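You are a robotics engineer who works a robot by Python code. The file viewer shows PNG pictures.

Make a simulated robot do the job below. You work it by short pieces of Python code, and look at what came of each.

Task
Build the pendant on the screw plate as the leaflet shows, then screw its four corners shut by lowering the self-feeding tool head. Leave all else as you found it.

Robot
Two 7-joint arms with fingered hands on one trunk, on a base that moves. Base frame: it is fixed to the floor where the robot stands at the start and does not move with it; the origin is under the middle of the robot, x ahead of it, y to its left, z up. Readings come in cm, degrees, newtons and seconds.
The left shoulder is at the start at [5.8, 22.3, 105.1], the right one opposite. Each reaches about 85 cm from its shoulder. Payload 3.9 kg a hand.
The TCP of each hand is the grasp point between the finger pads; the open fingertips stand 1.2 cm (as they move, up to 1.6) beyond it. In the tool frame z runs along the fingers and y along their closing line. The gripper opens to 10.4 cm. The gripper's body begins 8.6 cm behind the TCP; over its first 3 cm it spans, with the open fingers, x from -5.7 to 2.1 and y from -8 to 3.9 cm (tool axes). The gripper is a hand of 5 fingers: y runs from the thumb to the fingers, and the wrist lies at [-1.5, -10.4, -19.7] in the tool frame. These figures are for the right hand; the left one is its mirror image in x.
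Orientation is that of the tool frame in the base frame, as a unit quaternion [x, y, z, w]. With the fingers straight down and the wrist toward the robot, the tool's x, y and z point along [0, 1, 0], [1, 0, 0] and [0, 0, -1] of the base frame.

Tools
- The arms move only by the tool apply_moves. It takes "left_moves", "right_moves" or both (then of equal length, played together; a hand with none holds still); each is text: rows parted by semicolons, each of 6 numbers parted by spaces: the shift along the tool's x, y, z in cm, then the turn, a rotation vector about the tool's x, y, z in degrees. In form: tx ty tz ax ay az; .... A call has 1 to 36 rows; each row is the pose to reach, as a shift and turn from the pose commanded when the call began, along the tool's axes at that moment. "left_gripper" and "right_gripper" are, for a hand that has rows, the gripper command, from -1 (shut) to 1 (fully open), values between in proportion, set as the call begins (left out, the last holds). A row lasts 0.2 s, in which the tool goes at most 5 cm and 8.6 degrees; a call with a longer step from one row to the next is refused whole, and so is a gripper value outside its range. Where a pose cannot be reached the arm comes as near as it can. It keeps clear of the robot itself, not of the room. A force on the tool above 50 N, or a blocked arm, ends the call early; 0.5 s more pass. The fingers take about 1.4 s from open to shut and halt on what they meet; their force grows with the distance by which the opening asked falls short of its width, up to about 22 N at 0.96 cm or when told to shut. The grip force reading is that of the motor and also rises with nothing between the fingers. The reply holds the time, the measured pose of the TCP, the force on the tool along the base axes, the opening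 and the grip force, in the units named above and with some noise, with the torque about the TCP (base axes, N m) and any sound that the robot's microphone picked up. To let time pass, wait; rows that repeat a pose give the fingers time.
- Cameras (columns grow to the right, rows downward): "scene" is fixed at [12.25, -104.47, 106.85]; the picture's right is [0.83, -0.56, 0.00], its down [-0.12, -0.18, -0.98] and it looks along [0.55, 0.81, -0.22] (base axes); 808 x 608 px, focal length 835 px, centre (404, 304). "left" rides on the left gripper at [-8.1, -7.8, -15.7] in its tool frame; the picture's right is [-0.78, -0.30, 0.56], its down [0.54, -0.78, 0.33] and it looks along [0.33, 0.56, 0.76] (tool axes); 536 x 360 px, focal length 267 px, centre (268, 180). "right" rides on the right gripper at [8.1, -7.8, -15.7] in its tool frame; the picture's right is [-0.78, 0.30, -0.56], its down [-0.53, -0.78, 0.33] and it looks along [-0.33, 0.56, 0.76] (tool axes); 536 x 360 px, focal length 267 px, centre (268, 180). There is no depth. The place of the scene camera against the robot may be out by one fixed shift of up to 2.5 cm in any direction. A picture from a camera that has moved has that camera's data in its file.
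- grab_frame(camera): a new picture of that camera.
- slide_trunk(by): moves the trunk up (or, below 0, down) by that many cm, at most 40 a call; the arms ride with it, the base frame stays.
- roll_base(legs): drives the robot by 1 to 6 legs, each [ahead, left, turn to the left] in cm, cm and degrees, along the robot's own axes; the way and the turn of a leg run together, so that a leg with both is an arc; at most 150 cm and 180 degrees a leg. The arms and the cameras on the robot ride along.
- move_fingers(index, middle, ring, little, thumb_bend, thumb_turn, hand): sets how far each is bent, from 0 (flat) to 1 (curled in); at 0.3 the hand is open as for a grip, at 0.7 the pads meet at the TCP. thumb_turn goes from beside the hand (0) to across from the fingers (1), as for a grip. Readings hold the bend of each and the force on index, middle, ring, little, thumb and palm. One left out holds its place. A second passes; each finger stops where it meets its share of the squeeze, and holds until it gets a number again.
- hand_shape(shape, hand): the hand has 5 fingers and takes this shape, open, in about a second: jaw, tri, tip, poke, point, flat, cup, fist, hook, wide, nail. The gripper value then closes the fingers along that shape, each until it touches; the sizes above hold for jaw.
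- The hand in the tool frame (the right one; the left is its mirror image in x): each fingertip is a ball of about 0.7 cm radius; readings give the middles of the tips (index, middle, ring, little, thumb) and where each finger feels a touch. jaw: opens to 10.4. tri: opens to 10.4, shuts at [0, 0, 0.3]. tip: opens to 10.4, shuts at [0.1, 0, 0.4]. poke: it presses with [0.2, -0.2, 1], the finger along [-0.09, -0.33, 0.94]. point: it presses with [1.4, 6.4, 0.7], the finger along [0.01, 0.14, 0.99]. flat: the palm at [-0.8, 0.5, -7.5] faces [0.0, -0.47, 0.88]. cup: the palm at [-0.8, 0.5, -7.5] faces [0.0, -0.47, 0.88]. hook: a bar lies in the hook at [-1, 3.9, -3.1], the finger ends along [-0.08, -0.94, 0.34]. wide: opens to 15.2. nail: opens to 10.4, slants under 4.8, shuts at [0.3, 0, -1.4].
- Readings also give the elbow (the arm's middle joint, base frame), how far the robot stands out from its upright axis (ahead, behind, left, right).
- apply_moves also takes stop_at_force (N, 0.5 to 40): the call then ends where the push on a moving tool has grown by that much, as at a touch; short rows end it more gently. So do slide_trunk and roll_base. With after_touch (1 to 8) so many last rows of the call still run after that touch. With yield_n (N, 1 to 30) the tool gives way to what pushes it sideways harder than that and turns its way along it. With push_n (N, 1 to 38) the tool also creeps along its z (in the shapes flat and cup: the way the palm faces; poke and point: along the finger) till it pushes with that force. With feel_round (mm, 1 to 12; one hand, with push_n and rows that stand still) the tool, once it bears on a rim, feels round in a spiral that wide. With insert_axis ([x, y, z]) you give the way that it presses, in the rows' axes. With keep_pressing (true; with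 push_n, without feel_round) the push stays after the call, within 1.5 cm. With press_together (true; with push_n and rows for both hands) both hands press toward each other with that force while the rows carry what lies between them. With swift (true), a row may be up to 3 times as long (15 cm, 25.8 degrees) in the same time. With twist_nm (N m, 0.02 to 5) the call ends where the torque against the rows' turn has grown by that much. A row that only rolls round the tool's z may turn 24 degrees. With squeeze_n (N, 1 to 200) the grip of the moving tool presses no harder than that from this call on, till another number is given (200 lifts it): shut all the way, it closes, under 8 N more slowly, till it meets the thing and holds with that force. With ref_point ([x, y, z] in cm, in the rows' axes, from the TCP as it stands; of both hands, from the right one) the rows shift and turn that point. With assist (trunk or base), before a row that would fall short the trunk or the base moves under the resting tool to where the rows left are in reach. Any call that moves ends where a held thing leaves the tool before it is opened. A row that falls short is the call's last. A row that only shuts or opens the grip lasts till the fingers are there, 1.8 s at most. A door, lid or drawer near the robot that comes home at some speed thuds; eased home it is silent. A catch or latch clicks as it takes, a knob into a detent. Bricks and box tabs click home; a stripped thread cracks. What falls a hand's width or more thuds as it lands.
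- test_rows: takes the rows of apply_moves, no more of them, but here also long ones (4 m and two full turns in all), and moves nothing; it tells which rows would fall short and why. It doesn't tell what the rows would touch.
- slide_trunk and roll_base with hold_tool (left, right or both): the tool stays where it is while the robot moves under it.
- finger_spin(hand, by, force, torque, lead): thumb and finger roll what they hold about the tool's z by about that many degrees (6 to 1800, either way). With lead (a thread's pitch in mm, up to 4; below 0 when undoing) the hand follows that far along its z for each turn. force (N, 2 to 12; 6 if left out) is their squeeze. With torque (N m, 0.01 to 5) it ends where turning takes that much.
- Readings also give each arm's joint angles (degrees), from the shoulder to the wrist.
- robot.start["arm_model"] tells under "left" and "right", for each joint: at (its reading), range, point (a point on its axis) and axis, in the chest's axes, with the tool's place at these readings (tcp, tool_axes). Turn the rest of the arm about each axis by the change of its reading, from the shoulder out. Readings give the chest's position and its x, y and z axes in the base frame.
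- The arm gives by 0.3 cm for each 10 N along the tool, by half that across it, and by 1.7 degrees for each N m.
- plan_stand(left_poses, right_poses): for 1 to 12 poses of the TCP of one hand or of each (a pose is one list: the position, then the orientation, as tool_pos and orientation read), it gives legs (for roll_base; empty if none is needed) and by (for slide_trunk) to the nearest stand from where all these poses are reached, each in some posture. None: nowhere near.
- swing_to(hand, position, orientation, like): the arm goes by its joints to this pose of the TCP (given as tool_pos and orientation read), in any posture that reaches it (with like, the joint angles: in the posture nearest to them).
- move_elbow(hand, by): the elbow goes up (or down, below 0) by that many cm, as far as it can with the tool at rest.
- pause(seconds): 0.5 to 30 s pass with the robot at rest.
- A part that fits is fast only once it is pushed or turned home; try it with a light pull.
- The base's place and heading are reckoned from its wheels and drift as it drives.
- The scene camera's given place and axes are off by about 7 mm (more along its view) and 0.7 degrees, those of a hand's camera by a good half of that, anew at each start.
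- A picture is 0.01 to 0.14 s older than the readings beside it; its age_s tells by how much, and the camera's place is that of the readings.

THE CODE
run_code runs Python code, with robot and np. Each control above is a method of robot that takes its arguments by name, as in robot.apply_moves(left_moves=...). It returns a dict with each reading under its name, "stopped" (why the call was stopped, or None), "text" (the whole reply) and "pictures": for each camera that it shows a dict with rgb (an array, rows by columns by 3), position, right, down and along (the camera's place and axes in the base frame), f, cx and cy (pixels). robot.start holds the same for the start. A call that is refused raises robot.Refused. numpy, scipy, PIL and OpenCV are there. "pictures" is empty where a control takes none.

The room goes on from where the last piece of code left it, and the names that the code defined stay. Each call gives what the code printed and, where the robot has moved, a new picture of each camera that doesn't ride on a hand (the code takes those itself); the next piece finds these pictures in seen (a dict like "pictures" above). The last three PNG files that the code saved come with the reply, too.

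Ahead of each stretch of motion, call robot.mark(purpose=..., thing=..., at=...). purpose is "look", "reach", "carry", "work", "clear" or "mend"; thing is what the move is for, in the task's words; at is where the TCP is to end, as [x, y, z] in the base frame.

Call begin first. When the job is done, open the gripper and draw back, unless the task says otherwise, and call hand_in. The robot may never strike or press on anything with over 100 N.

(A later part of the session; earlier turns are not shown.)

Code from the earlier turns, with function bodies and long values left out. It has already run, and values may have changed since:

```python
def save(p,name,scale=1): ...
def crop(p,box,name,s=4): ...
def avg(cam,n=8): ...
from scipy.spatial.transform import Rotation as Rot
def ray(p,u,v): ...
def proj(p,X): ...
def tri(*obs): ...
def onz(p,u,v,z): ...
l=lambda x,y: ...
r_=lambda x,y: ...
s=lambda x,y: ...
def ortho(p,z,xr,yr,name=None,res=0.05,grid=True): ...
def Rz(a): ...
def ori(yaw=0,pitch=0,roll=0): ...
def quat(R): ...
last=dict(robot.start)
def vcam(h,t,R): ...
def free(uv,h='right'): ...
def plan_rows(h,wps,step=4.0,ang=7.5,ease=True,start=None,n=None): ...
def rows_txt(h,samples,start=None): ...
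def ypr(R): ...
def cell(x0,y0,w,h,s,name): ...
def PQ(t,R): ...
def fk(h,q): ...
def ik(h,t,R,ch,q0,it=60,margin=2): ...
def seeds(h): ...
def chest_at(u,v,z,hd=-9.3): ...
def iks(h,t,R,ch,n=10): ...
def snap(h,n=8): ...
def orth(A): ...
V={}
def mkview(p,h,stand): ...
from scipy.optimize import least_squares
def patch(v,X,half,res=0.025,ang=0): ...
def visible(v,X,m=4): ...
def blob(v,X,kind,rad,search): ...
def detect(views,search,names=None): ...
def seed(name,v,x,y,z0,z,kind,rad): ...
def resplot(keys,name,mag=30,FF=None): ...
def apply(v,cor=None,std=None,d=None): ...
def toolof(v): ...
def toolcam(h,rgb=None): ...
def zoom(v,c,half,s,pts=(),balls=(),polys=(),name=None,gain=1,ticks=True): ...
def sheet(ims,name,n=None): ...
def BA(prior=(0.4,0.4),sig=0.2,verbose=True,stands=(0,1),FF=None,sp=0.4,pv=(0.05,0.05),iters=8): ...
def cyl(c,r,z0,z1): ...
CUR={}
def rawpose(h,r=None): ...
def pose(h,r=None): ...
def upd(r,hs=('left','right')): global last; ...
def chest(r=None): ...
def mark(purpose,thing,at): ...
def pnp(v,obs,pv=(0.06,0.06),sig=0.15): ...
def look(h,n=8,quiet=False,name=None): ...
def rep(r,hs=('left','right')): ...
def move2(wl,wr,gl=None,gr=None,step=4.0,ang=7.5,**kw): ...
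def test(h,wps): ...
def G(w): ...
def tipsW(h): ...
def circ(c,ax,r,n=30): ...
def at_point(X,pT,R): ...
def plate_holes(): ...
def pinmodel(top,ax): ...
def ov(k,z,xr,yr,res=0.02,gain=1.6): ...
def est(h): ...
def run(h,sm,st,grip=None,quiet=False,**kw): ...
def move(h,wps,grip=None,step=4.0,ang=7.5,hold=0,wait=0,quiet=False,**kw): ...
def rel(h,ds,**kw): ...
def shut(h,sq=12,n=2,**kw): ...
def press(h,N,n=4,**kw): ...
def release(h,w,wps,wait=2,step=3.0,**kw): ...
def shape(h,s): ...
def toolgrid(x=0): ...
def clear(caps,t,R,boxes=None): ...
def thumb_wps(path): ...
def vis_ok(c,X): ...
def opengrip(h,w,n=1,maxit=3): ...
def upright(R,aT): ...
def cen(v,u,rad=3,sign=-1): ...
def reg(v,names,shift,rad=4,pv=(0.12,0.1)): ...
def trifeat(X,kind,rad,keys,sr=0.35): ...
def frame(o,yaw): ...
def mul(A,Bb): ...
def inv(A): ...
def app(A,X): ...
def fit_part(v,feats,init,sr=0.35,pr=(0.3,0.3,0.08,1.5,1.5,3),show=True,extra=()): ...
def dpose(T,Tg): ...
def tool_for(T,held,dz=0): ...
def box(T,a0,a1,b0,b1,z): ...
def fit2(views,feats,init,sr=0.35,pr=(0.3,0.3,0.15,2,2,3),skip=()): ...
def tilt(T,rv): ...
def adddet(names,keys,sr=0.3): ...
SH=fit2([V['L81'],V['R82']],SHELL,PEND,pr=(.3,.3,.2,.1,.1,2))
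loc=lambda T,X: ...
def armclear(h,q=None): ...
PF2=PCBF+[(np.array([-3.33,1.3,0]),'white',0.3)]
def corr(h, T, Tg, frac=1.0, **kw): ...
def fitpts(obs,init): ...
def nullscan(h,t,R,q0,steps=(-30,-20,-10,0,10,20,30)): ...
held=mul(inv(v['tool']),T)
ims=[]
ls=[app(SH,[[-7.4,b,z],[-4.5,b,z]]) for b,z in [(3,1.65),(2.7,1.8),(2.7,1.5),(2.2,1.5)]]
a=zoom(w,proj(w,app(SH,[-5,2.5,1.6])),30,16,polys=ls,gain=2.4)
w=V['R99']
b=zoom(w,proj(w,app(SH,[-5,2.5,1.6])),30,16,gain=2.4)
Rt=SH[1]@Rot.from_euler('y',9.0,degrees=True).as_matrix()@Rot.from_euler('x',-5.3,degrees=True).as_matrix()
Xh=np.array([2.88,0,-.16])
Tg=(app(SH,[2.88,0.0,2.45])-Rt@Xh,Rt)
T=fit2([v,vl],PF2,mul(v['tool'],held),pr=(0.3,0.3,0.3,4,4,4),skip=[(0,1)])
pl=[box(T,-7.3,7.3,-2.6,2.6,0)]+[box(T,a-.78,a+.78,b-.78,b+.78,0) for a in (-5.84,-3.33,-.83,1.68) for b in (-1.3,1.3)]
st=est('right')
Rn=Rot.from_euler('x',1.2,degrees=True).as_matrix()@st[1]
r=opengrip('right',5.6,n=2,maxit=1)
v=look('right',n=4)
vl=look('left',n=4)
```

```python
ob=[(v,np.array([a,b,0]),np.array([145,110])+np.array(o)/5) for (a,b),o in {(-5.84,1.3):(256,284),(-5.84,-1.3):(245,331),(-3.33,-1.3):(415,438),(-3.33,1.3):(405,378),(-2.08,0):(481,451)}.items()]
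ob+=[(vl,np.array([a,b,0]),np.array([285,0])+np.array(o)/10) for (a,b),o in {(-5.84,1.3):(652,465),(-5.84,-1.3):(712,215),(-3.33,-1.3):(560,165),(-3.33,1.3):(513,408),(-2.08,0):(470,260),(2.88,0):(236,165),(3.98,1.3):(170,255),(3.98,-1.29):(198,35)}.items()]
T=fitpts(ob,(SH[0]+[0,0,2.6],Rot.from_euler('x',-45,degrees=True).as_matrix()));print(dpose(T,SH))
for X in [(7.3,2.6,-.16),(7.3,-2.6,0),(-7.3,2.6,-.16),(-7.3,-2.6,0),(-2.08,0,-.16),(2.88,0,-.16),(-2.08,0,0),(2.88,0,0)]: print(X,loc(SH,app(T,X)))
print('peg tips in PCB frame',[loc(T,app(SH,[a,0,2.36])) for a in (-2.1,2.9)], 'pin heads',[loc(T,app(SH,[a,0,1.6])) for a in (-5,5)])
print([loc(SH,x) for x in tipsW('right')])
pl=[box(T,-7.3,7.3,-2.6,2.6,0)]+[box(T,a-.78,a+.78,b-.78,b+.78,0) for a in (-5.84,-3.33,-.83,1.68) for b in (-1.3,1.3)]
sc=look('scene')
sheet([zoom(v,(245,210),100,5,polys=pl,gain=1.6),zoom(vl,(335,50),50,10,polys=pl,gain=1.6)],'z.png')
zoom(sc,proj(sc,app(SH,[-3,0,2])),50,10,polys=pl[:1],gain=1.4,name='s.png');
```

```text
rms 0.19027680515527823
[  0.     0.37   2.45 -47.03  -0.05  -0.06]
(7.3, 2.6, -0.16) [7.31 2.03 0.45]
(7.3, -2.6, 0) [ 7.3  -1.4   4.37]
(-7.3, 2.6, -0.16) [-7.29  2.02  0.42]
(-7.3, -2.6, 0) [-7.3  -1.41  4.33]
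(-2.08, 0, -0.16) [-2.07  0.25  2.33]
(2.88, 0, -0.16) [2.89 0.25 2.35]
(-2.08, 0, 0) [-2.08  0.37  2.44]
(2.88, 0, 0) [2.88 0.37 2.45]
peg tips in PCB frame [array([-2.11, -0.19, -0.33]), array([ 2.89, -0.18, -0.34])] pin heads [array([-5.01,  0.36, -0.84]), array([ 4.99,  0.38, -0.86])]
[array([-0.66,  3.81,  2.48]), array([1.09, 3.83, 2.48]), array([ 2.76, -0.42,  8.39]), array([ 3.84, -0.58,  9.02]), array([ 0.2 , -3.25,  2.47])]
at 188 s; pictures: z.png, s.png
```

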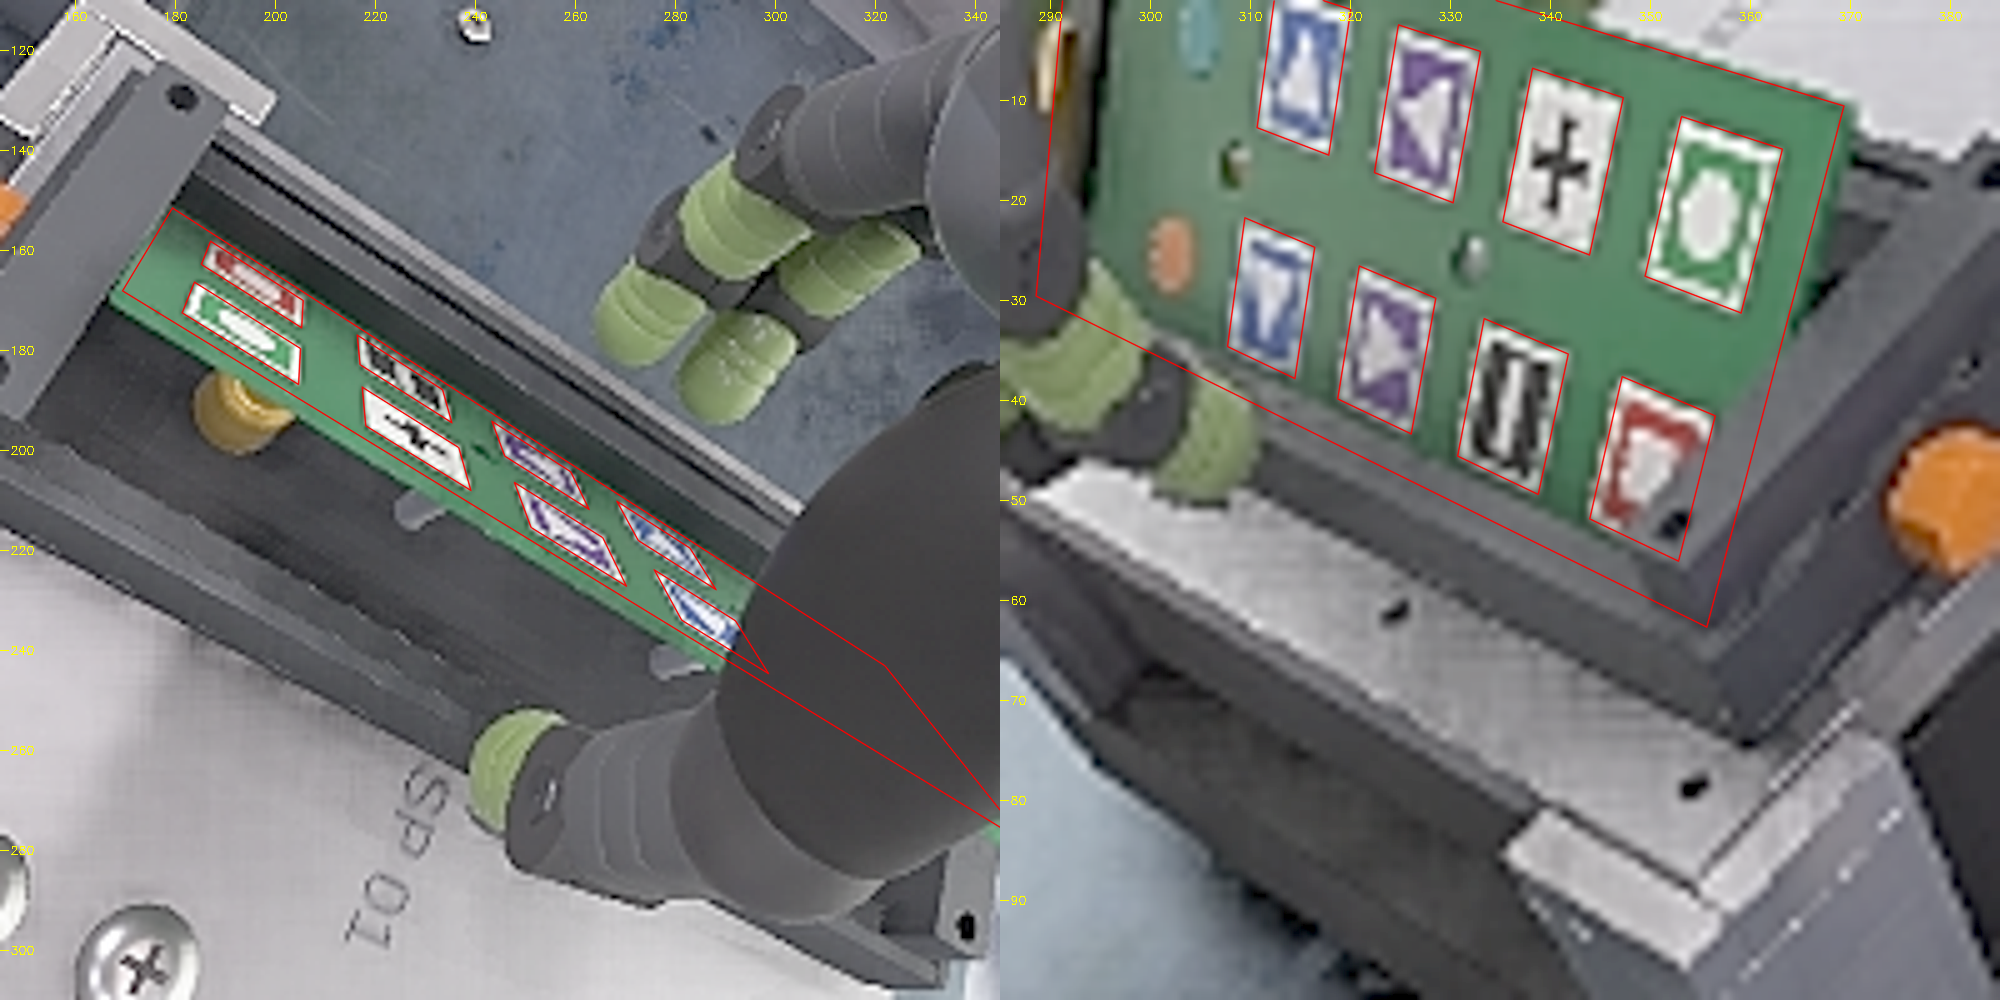

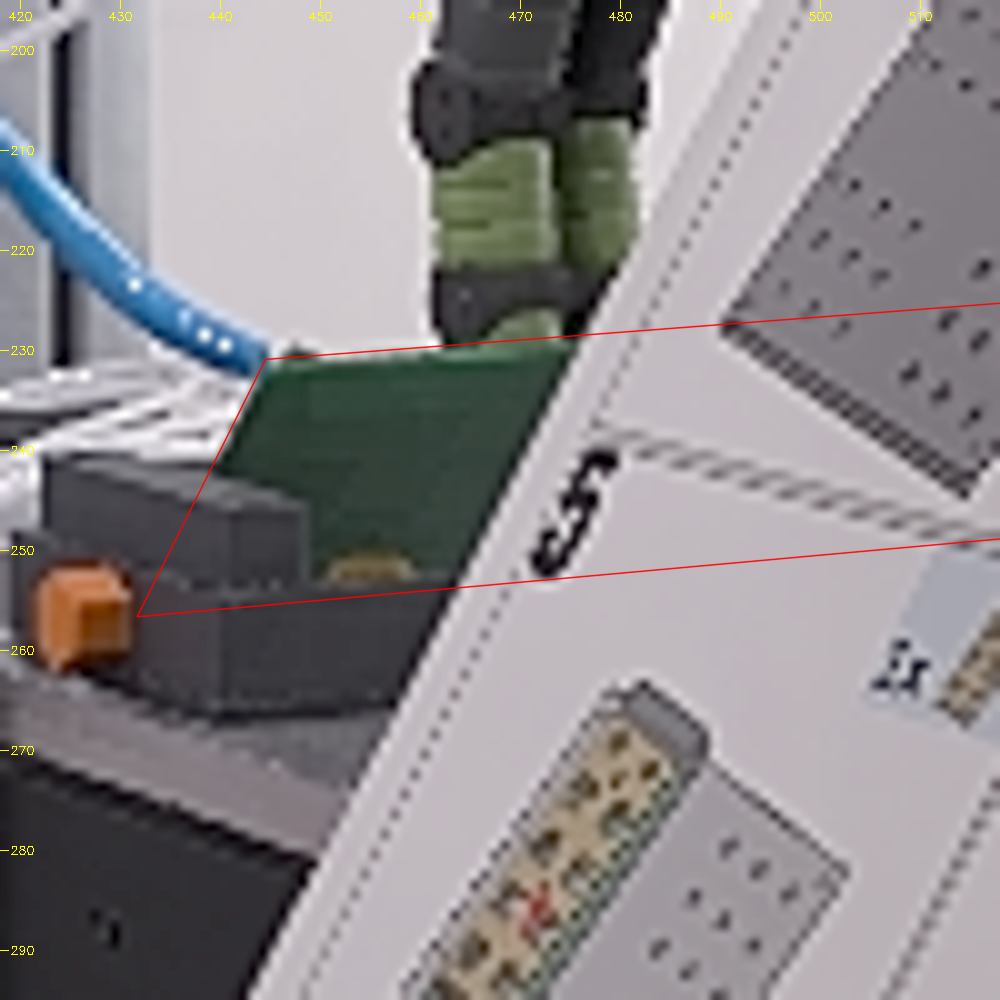

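```python
Rf=np.array([[1,0,0],[0,0,1],[0,-1,0]],float) # tool axes in PCB frame: x=+a, y=-n, z=+b
Rf=np.stack([[1,0,0],[0,0,-1],[0,1,0]],1).astype(float)
print(np.linalg.det(Rf))
def pcbT(th,edge): # tilt th, bottom-left edge at (b,z)
    R=SH[1]@Rot.from_euler('x',-th,degrees=True).as_matrix();return (app(SH,[0,edge[0],edge[1]])-R@[0,2.61,-.16],R)
gT=(np.array([0.2,-1.95-0.35,-0.08]),Rf)
q=np.array(last['right_joint angles']);q[6]+=180
for Tt in (T,pcbT(24,(2.45,1.55))):
    t,R=mul(Tt,gT);q,e,P=ik('right',t,R,chest(),q,it=200);print(t,ypr(R),np.round(q),e,P[3],P[5],armclear('right',q))
```

```text
1.0
[ 86.49 -11.02  93.1 ] [-89.93 -42.97   0.23] [  99.   10. -113.   52.  113.  -73.  128.] 0.00391893612638182 [ 60.69 -34.   120.71] [ 84.91 -16.83 114.66] [21.7, 13.6, 17.7]
[ 86.49 -11.77  92.65] [-90.05 -66.     0.07] [  90.   22. -103.   56.  123.  -63.  115.] 0.0025663714504631165 [ 59.34 -40.56 116.31] [ 84.94 -25.55 110.22] [20.1, 6.3, 11.1]
at 188 s; pictures: none, as the robot has not moved
```

```python
t,R=est('right')
Tg=mul(T,gT);pre=(Tg[0]-2.6*Tg[1][:,2],Tg[1])
wps=[(t+[0,0,3.4],R),(np.array([86.4,-10.8,97]),ori(30,-10)),(np.array([86.4,-12.2,97]),ori(-30,-25)),(pre[0]+[0,-0.3,1.0],ori(-75,-39)),pre]
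def simpath(h,sm,every=3,q=None):
    q=np.array(last[h+'_joint angles']) if q is None else q;ch=chest()
    for i,(p,Q) in enumerate(sm):
        q,e,P=ik(h,p,Q,ch,q)
        if i%every==0 or i==len(sm)-1: print(i,np.round(p,1),np.round(q),round(e,2),'elb',np.round(P[3]),armclear(h,q) if h=='right' else '')
    return q
sm=plan_rows('right',wps,3,8.2,start=(t,R));print(len(sm));simpath('right',sm)
test('right',sm)
```

```text
26
0 [86.5 -9.5 93.6] [ 89.   9. -95.  39. 128. -68. -69.] 0.0 elb [ 61. -33. 116.] [18.7, 10.1, 17.7]
3 [86.5 -9.8 95.7] [  95.   14. -100.   51.  124.  -58.  -46.] 0.0 elb [ 60. -36. 119.] [20.5, 12.1, 17.9]
6 [ 86.4 -10.3  96.3] [ 102.   15. -112.   62.  116.  -48.  -13.] 0.0 elb [ 60. -37. 123.] [23.5, 14.8, 18.5]
9 [ 86.4 -10.8  97. ] [ 110.   11. -123.   66.  110.  -46.   20.] 0.0 elb [ 59. -35. 127.] [26.8, 18.0, 20.0]
12 [ 86.4 -11.3  97. ] [ 112.    7. -128.   62.  112.  -53.   42.] 0.0 elb [ 59. -32. 128.] [27.5, 19.4, 20.8]
15 [ 86.4 -11.8  97. ] [ 111.    3. -131.   55.  117.  -62.   59.] 0.0 elb [ 60. -30. 127.] [27.2, 20.3, 21.4]
18 [ 86.4 -12.3  96.8] [ 109.    1. -132.   48.  123.  -71.   75.] 0.0 elb [ 60. -29. 126.] [26.3, 19.9, 21.2]
21 [ 86.5 -12.8  96.3] [ 108.    3. -132.   46.  129.  -73.   92.] 0.0 elb [ 60. -30. 125.] [25.5, 18.3, 19.5]
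24 [ 86.5 -12.9  95.5] [ 108.    6. -133.   51.  134.  -70.  113.] 0.0 elb [ 60. -32. 126.] [25.7, 16.5, 17.4]
25 [ 86.5 -12.8  95. ] [ 109.    7. -134.   54.  135.  -66.  121.] 0.0 elb [ 60. -33. 126.] [26.0, 16.0, 16.7]
TEST every row is in reach
at 188 s; pictures: scene
```

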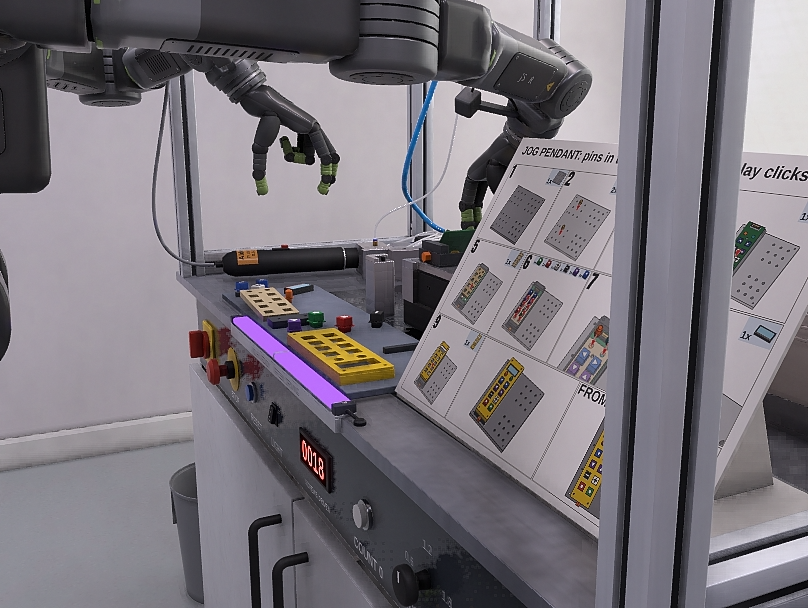

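```python
mark('mend','green circuit board',Tg[0])
r=move('right',wps[:1],step=1.8,quiet=True)
r=move('right',wps[1:],grip=G(2.0),step=3,ang=8.2,hold=1)
print(r['right_fingertips'],armclear('right'))
v=look('right',name='r.png');vl=look('left')
print([loc(T,x) for x in tipsW('right')])
zoom(vl,(335,50),50,10,gain=1.6,name='z.png');
```

```text
right t=194.2 [ 86.43 -12.8   94.77] ypr [-89.57 -43.23   0.6 ] F [-0.19  0.58  0.2 ] T [-0.    0.02  0.01] w 1.84 g 0.1 ff [0.0, 0.1, 0.0, 0.0, 0.0, 0.0] q [104.4, 12.2, -118.8, 56.2, 119.9, -71.6, 126.6] elb [ 59.95 -35.23 123.11]
[[0.92, 1.68, 0.42], [-0.88, 1.74, 0.4], [-2.52, -0.67, -5.57], [-3.65, -0.77, -6.08], [-0.03, -1.76, 0.27]] [23.7, 14.7, 16.6]
R118 n 13 med 0.22 d [-0.03 -0.11 -0.04 -0.08 -0.05 -0.  ] tool [ 86.46 -12.93  94.76] [-89.65 -43.27   0.58] raw-tool [-0.03  0.13  0.01]
L119 n 22 med 0.11 d [ 0.1  -0.03 -0.09 -0.03  0.05  0.07] tool [65.87  9.04 97.91] [-14.81  -0.05   0.16] raw-tool [ 0.04 -0.03 -0.03]
[array([ 1.11, -4.38, -2.02]), array([-0.69, -4.39, -2.09]), array([ -2.36, -10.37,   0.29]), array([ -3.49, -10.88,   0.38]), array([ 0.14, -4.54,  1.42])]
at 194 s; pictures: scene, r.png, z.png
```

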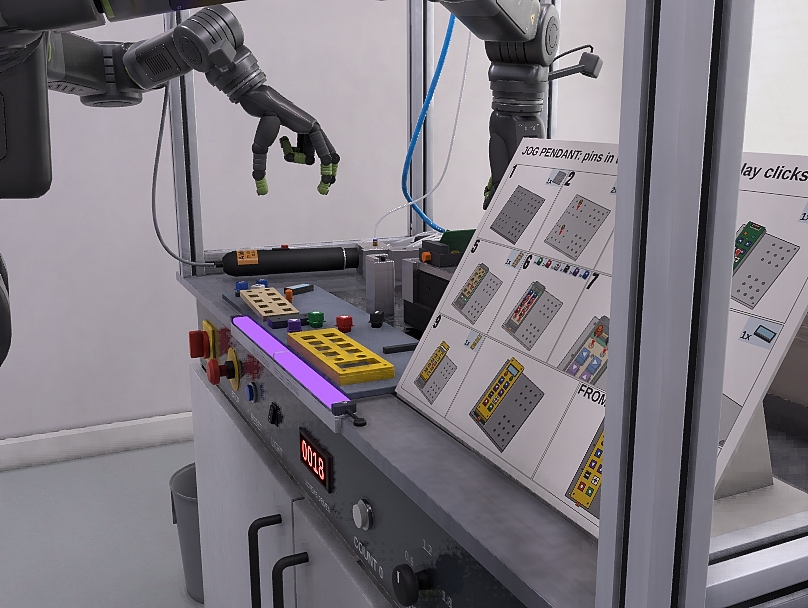

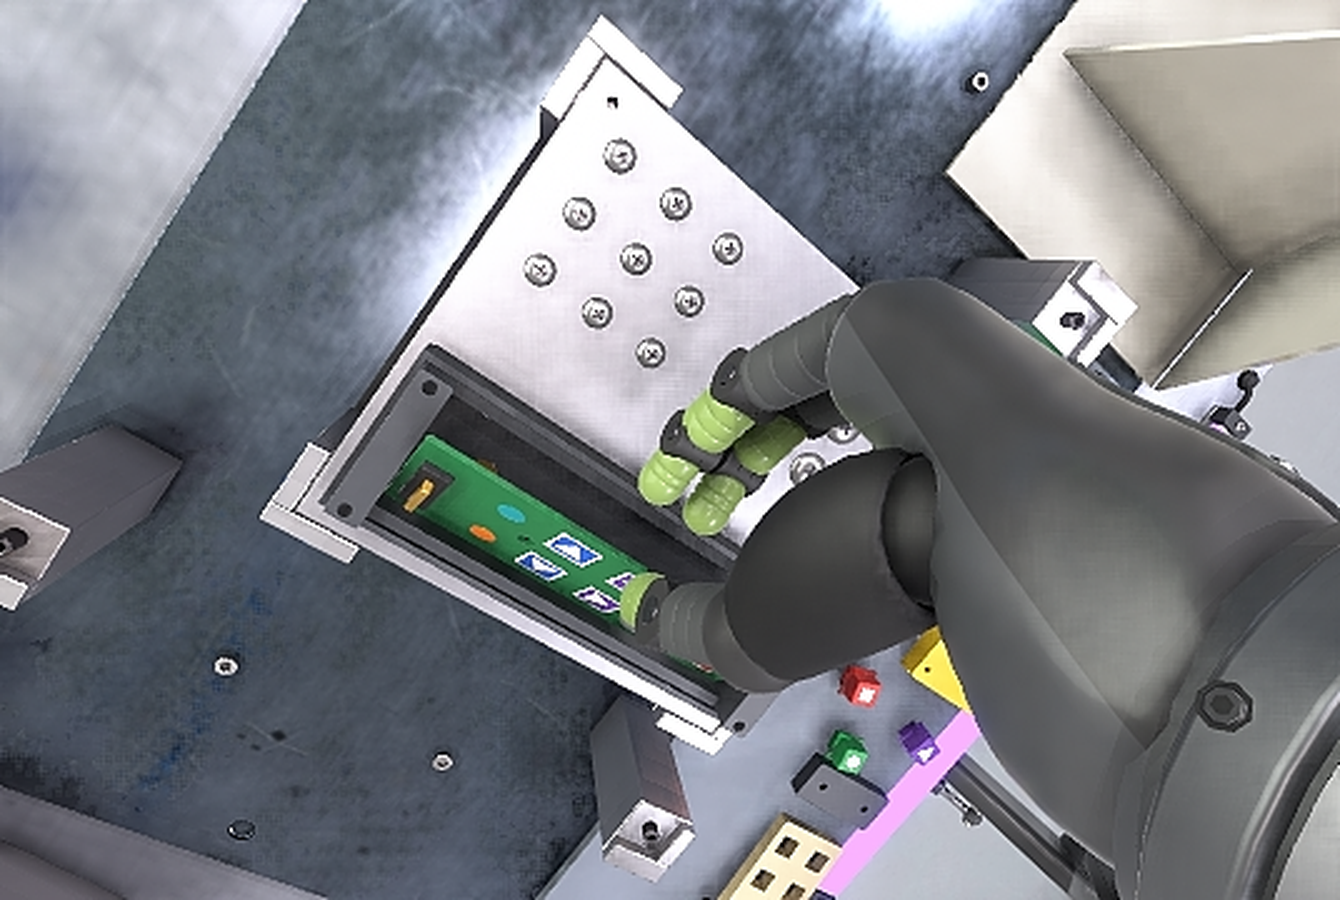

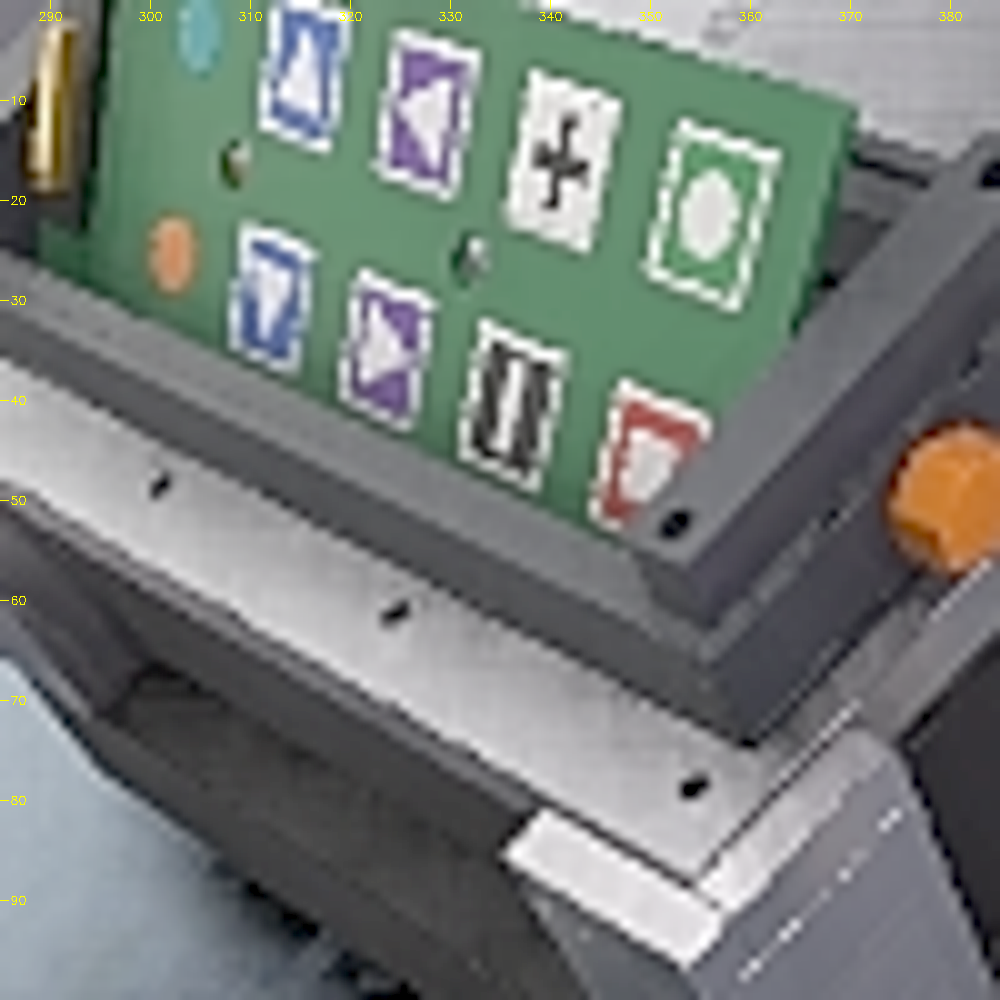

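```python
Tg2=(Tg[0]+0.06*T[1][:,2],Tg[1])
r=corr('right',v['tool'],Tg2,step=0.7,hold=2,stop_at_force=3)
v=look('right',n=4)
tp=np.array([loc(T,x) for x in tipsW('right')]);print(tp[[0,1,4]])
mid=(tp[:2,2].mean()+tp[4,2])/2;print('mid',mid)
zoom(v,(235,215),90,6,gain=1.6,name='z.png');
```

```text
right t=196.0 [ 86.38 -10.98  93.17] ypr [-89.84 -42.59   0.17] F [ 0.21 -0.68  0.7 ] T [0.   0.04 0.05] w 1.84 g 0.1 ff [0.1, 0.0, 0.0, 0.1, 0.0, 0.0] q [102.3, 9.1, -118.6, 53.7, 119.2, -71.3, 127.4] elb [ 60.47 -33.92 121.74]
  >> right_mean force [-0.37, 0.31, -0.03]
R120 n 12 med 0.25 d [-0.12 -0.09 -0.13 -0.07 -0.1  -0.03] tool [ 86.4  -11.05  93.16] [-89.84 -42.68   0.17] raw-tool [-0.02  0.07  0.01]
[[ 1.03 -1.95 -1.74]
 [-0.77 -1.98 -1.81]
 [ 0.08 -2.09  1.7 ]]
mid -0.0391814475369352
at 196 s; pictures: scene, z.png
```

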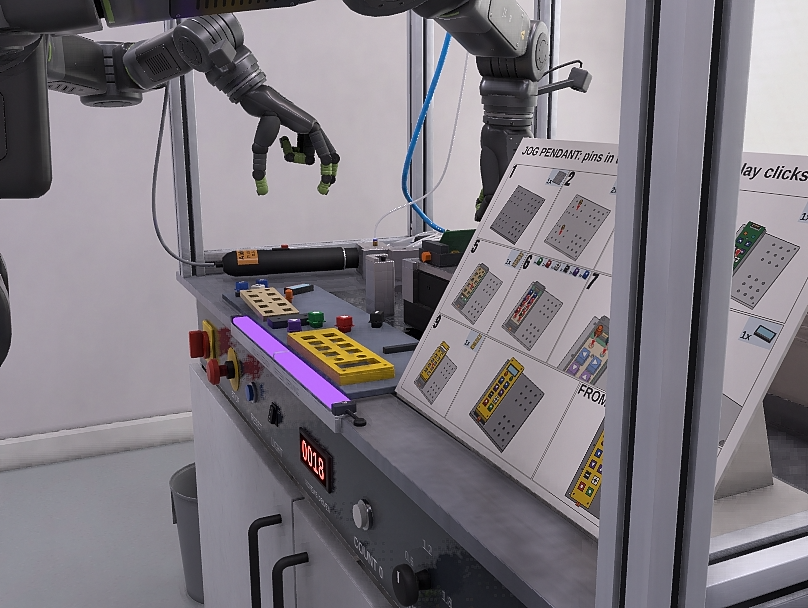

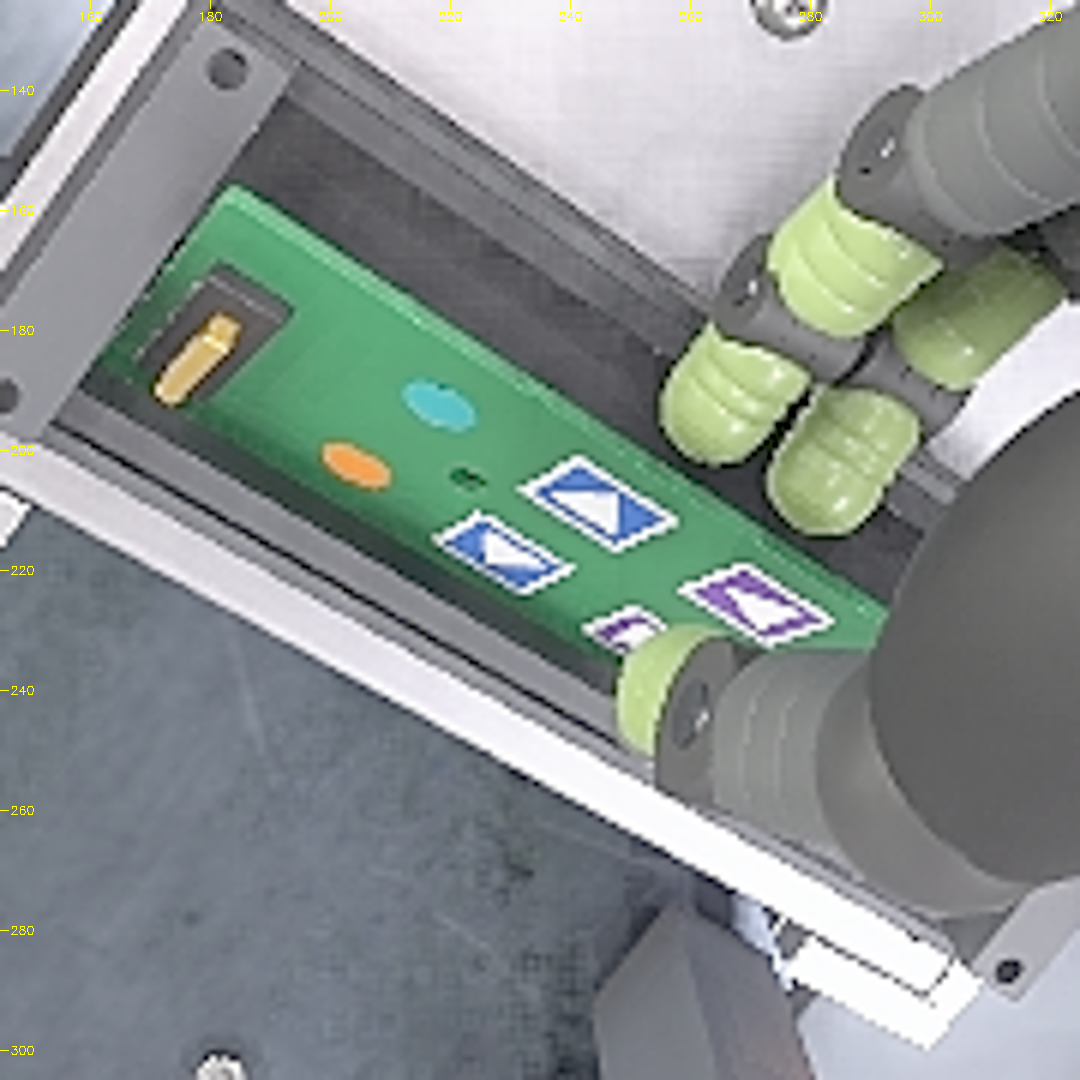

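```python
r=shut('right',7,3)
PF3=[(np.array([a,b,0.]),k,rr) for a,b,k,rr in [(3.98,1.3,'orange',.45),(3.98,-1.29,'teal',.45),(-5.84,-1.31,'white',.38),(-3.33,-1.31,'dark',.33),(-5.84,1.3,'white',.4),(-2.08,0,'dark',.27),(2.88,0,'dark',.27)]]
def fitP(init,skip=()):
    global v,vl
    v=look('right',n=4);vl=look('left',n=4)
    T=fit3([v,vl],PF3,init(),skip)
    print(dpose(T,SH),'edge',[loc(SH,app(T,(a,2.61,-.16))) for a in (-7.3,7.3)],'pegs',[loc(T,app(SH,[a,0,2.36])) for a in (-2.1,2.9)])
    return T
def fit3(views,feats,init,skip=(),pr=(0.3,0.3,0.3,4,2,2)):
    # blobs are searched in the part's own plane
    T=init
    for s in (0.4,0.25):
        ob=[]
        for iv,w in enumerate(views):
            w2=dict(w);w2['position']=loc(T,w['position'])
            for k in ('right','down','along'): w2[k]=T[1].T@w[k]
            for j,(X,kind,rad) in enumerate(feats):
                if (iv,j) in skip or not visible(w,app(T,X),3): continue
                o=blob(w2,X,kind,rad,s)
                if o is not None: ob.append((w,X,o,(iv,j)))
        mk=lambda d:(init[0]+d[:3],Rot.from_rotvec(d[3:],degrees=True).as_matrix()@init[1])
        def res(d):
            e=np.ravel([proj(w,app(mk(d),X))-o for w,X,o,_ in ob])/0.2;e=np.sign(e)*np.sqrt(4*np.log1p(e*e/4))
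            return np.r_[e,d/np.array(pr)]
        d=least_squares(res,np.zeros(6)).x;T=mk(d)
    print('fit d',d,'res',{k:round(float(np.linalg.norm(proj(w,app(T,X))-o)),2) for w,X,o,k in ob})
    return T
T=fitP(lambda:T,skip=[(1,4),(1,5),(1,6),(0,6)])
held=mul(inv(v['tool']),T);print(held)
def showP():
    pl=[box(T,-7.3,7.3,-2.6,2.6,0)]+[box(T,a-.78,a+.78,b-.78,b+.78,0) for a in (-5.84,-3.33,-.83,1.68) for b in (-1.3,1.3)]
    sheet([zoom(v,(245,210),100,5,polys=pl,gain=1.6),zoom(vl,(335,50),50,10,polys=pl,gain=1.6)],'z.png')
showP()
```

```text
right t=197.9 [ 86.37 -10.96  93.17] ypr [-89.75 -42.58   0.08] F [ 0.23 -0.17  0.1 ] T [0.01 0.   0.02] w 0.0 g 6.8 ff [3.0, 3.5, 0.1, 0.0, 6.3, 0.1] q [102.3, 9.1, -118.6, 53.7, 119.2, -71.3, 127.4] elb [ 60.47 -33.92 121.74]
  >> right_mean force [0.42, -0.14, 0.09]
  >> right_touch [[0.9, -0.01, 0.41], [-0.89, -0.02, 0.43], None, None, [0.03, -0.15, 0.33]]
[[0.96, 0.62, 0.41], [-0.9, 0.45, 0.41], [-2.5, -0.65, -6.2], [-3.53, -0.84, -6.81], [-0.08, -0.75, 0.3]]
R121 n 12 med 0.2 d [-0.13 -0.09 -0.11 -0.07 -0.12 -0.04] tool [ 86.39 -11.03  93.17] [-89.81 -42.68   0.15] raw-tool [-0.02  0.07 -0.  ]
L122 n 22 med 0.12 d [ 0.1  -0.01 -0.09 -0.02  0.06  0.06] tool [65.86  9.05 97.91] [-14.82  -0.04   0.15] raw-tool [ 0.05 -0.03 -0.02]
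fit d [-0.02  0.1   0.12 -2.76 -0.05 -0.55] res {(0, 0): 0.05, (0, 1): 0.05, (1, 0): 0.08, (1, 1): 0.15, (1, 2): 0.03, (1, 3): 0.0}
[ -0.01   0.47   2.57 -49.8    0.13  -0.6 ] edge [array([-7.29,  2.1 ,  0.45]), array([7.31, 1.97, 0.5 ])] pegs [array([-2.08, -0.16, -0.51]), array([ 2.92, -0.12, -0.48])]
(array([-0.11, -0.21,  2.33]), array([[ 1.  ,  0.01,  0.01],
       [ 0.01,  0.04, -1.  ],
       [-0.01,  1.  ,  0.04]]))
at 198 s; pictures: scene, z.png
```

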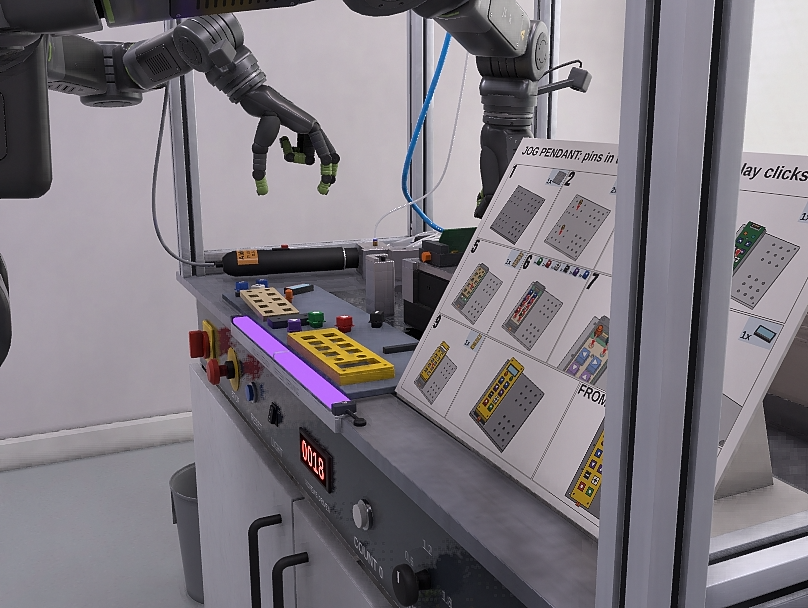

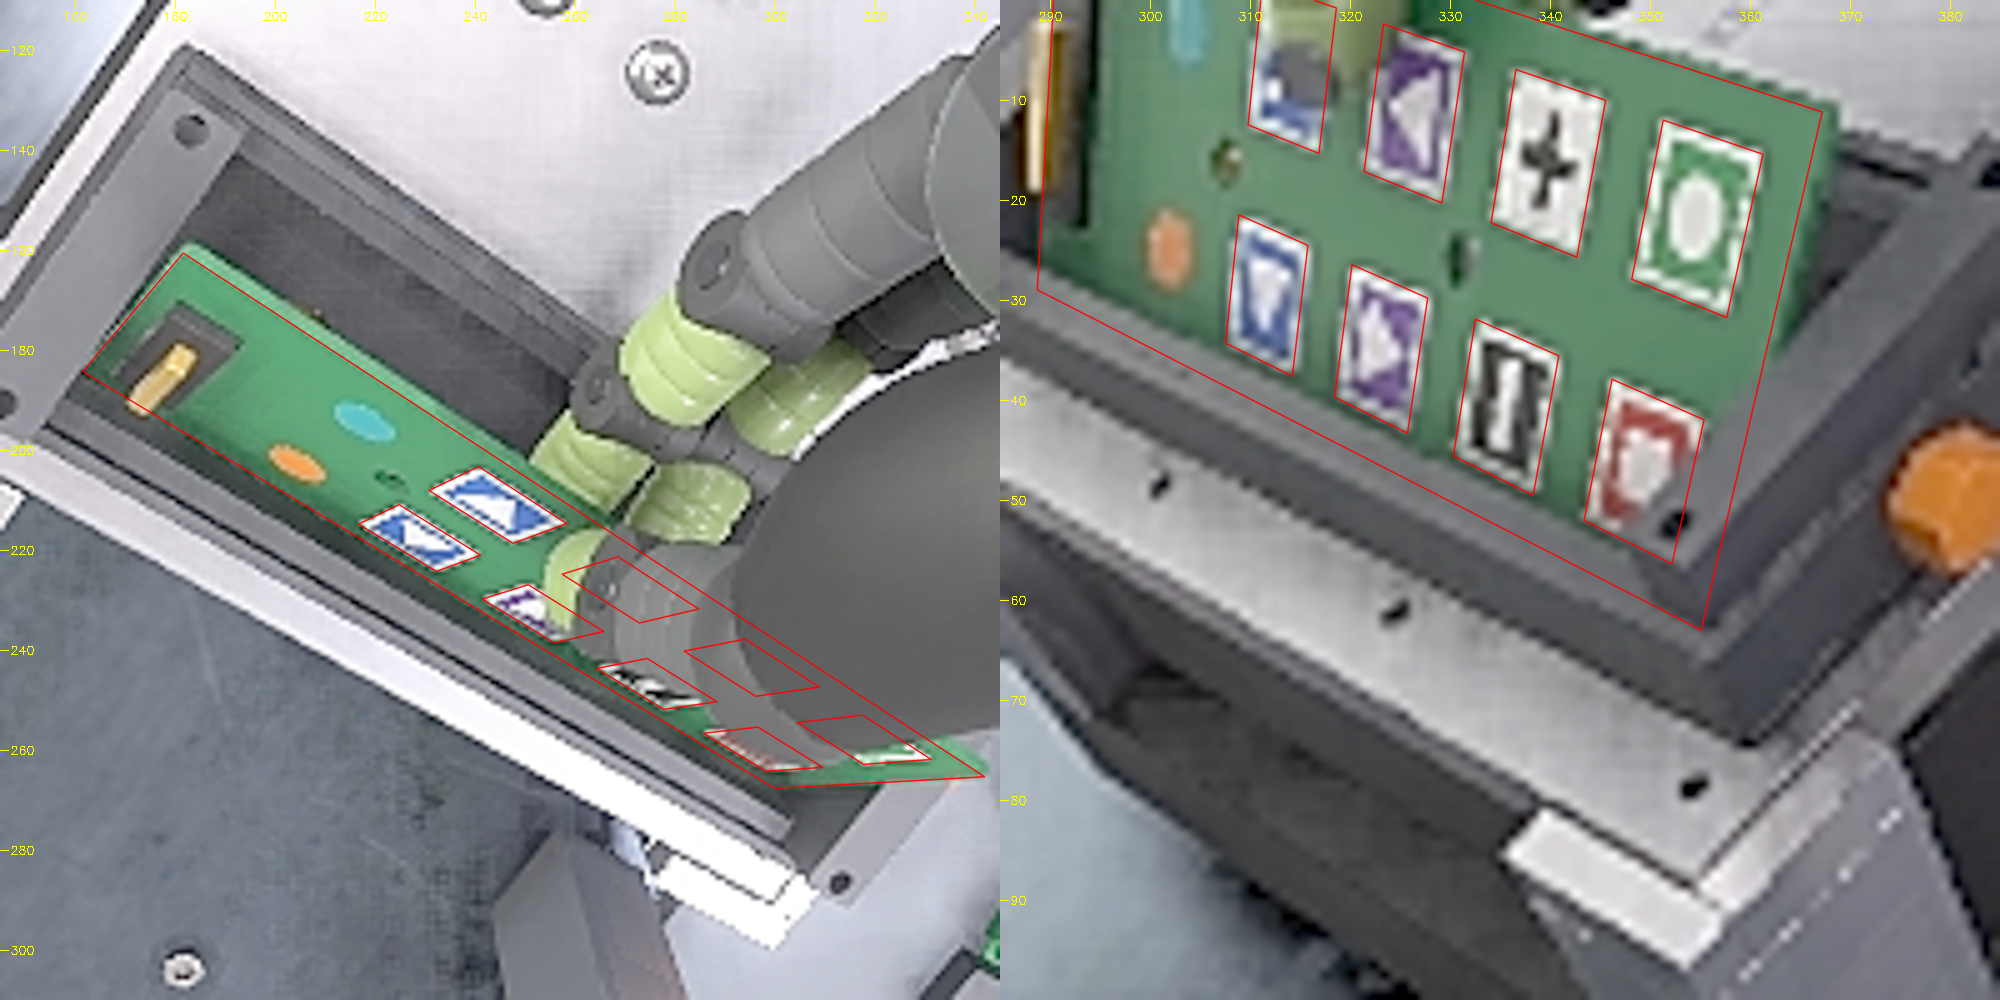

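```python
def pcbT(th,edge):
    R=SH[1]@Rot.from_euler('x',-th,degrees=True).as_matrix();return (app(SH,[0,edge[0],edge[1]])-R@[0,2.61,-.24],R)
def carry(h,held,Ts,**kw):
    st=est(h);tool=CUR[h];w=[]
    for Tg in Ts:
        nt=mul(Tg,inv(held));w.append((st[0]+nt[0]-tool[0],nt[1]@tool[1].T@st[1]))
    return move(h,w,**kw)
mark('carry','green circuit board',tool_for(pcbT(25,(2.52,1.55)),held)[0])
r=carry('right',held,[pcbT(46,(1.93,1.4)),pcbT(38,(2.0,2.15)),pcbT(27,(2.48,2.1))],step=0.5,ang=4,hold=2,stop_at_force=4)
print(armclear('right'))
T=fitP(lambda:mul(v['tool'],held),skip=[(1,5),(1,6),(0,6)])
held=mul(inv(v['tool']),T);print(held);print([loc(SH,x) for x in tipsW('right')]);showP()
```

```text
right t=200.1 [ 86.32 -11.67  93.34] ypr [-88.78 -65.46   0.73] F [ 0.12  0.53 -0.4 ] T [-0.01 -0.01 -0.02] w 0.0 g 6.9 ff [3.2, 3.2, 0.1, 0.0, 6.2, 0.0] q [94.9, 21.5, -108.7, 58.0, 128.2, -61.8, 114.4] elb [ 59.38 -40.75 118.11]
  >> right_mean force [-0.17, 0.26, -0.31]
  >> right_touch [[0.94, 0.03, 0.38], [-0.85, 0.02, 0.39], None, None, [-0.01, -0.26, 0.29]]
[20.9, 7.6, 11.6]
R123 n 16 med 0.14 d [-0.18 -0.02 -0.2  -0.02 -0.03 -0.14] tool [ 86.43 -11.71  93.31] [-88.82 -65.58   0.65] raw-tool [-0.11  0.04  0.03]
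L124 n 22 med 0.15 d [ 0.08 -0.02 -0.09 -0.01  0.04  0.06] tool [65.85  9.02 97.9 ] [-14.8   -0.05   0.17] raw-tool [ 0.05 -0.03 -0.03]
fit d [ 0.02  0.03  0.03  0.67 -0.17 -0.89] res {(0, 0): 0.03, (0, 1): 0.03, (1, 0): 0.1, (1, 2): 0.09, (1, 3): 0.03, (1, 4): 0.08}
[  0.03   0.29   3.53 -26.23   0.02  -0.96] edge [array([-7.23,  2.68,  2.21]), array([7.37, 2.45, 2.27])] pegs [array([-2.13,  0.22, -1.19]), array([ 2.87,  0.3 , -1.17])]
(array([-0.09, -0.24,  2.34]), array([[ 1.  ,  0.03,  0.01],
       [ 0.01,  0.03, -1.  ],
       [-0.03,  1.  ,  0.03]]))
[array([ 1.1 , -1.81,  3.55]), array([-0.76, -1.76,  3.7 ]), array([-2.27, -7.82,  7.4 ]), array([-3.52, -8.21,  7.64]), array([ 0.05, -1.36,  4.84])]
at 200 s; pictures: scene, z.png
```

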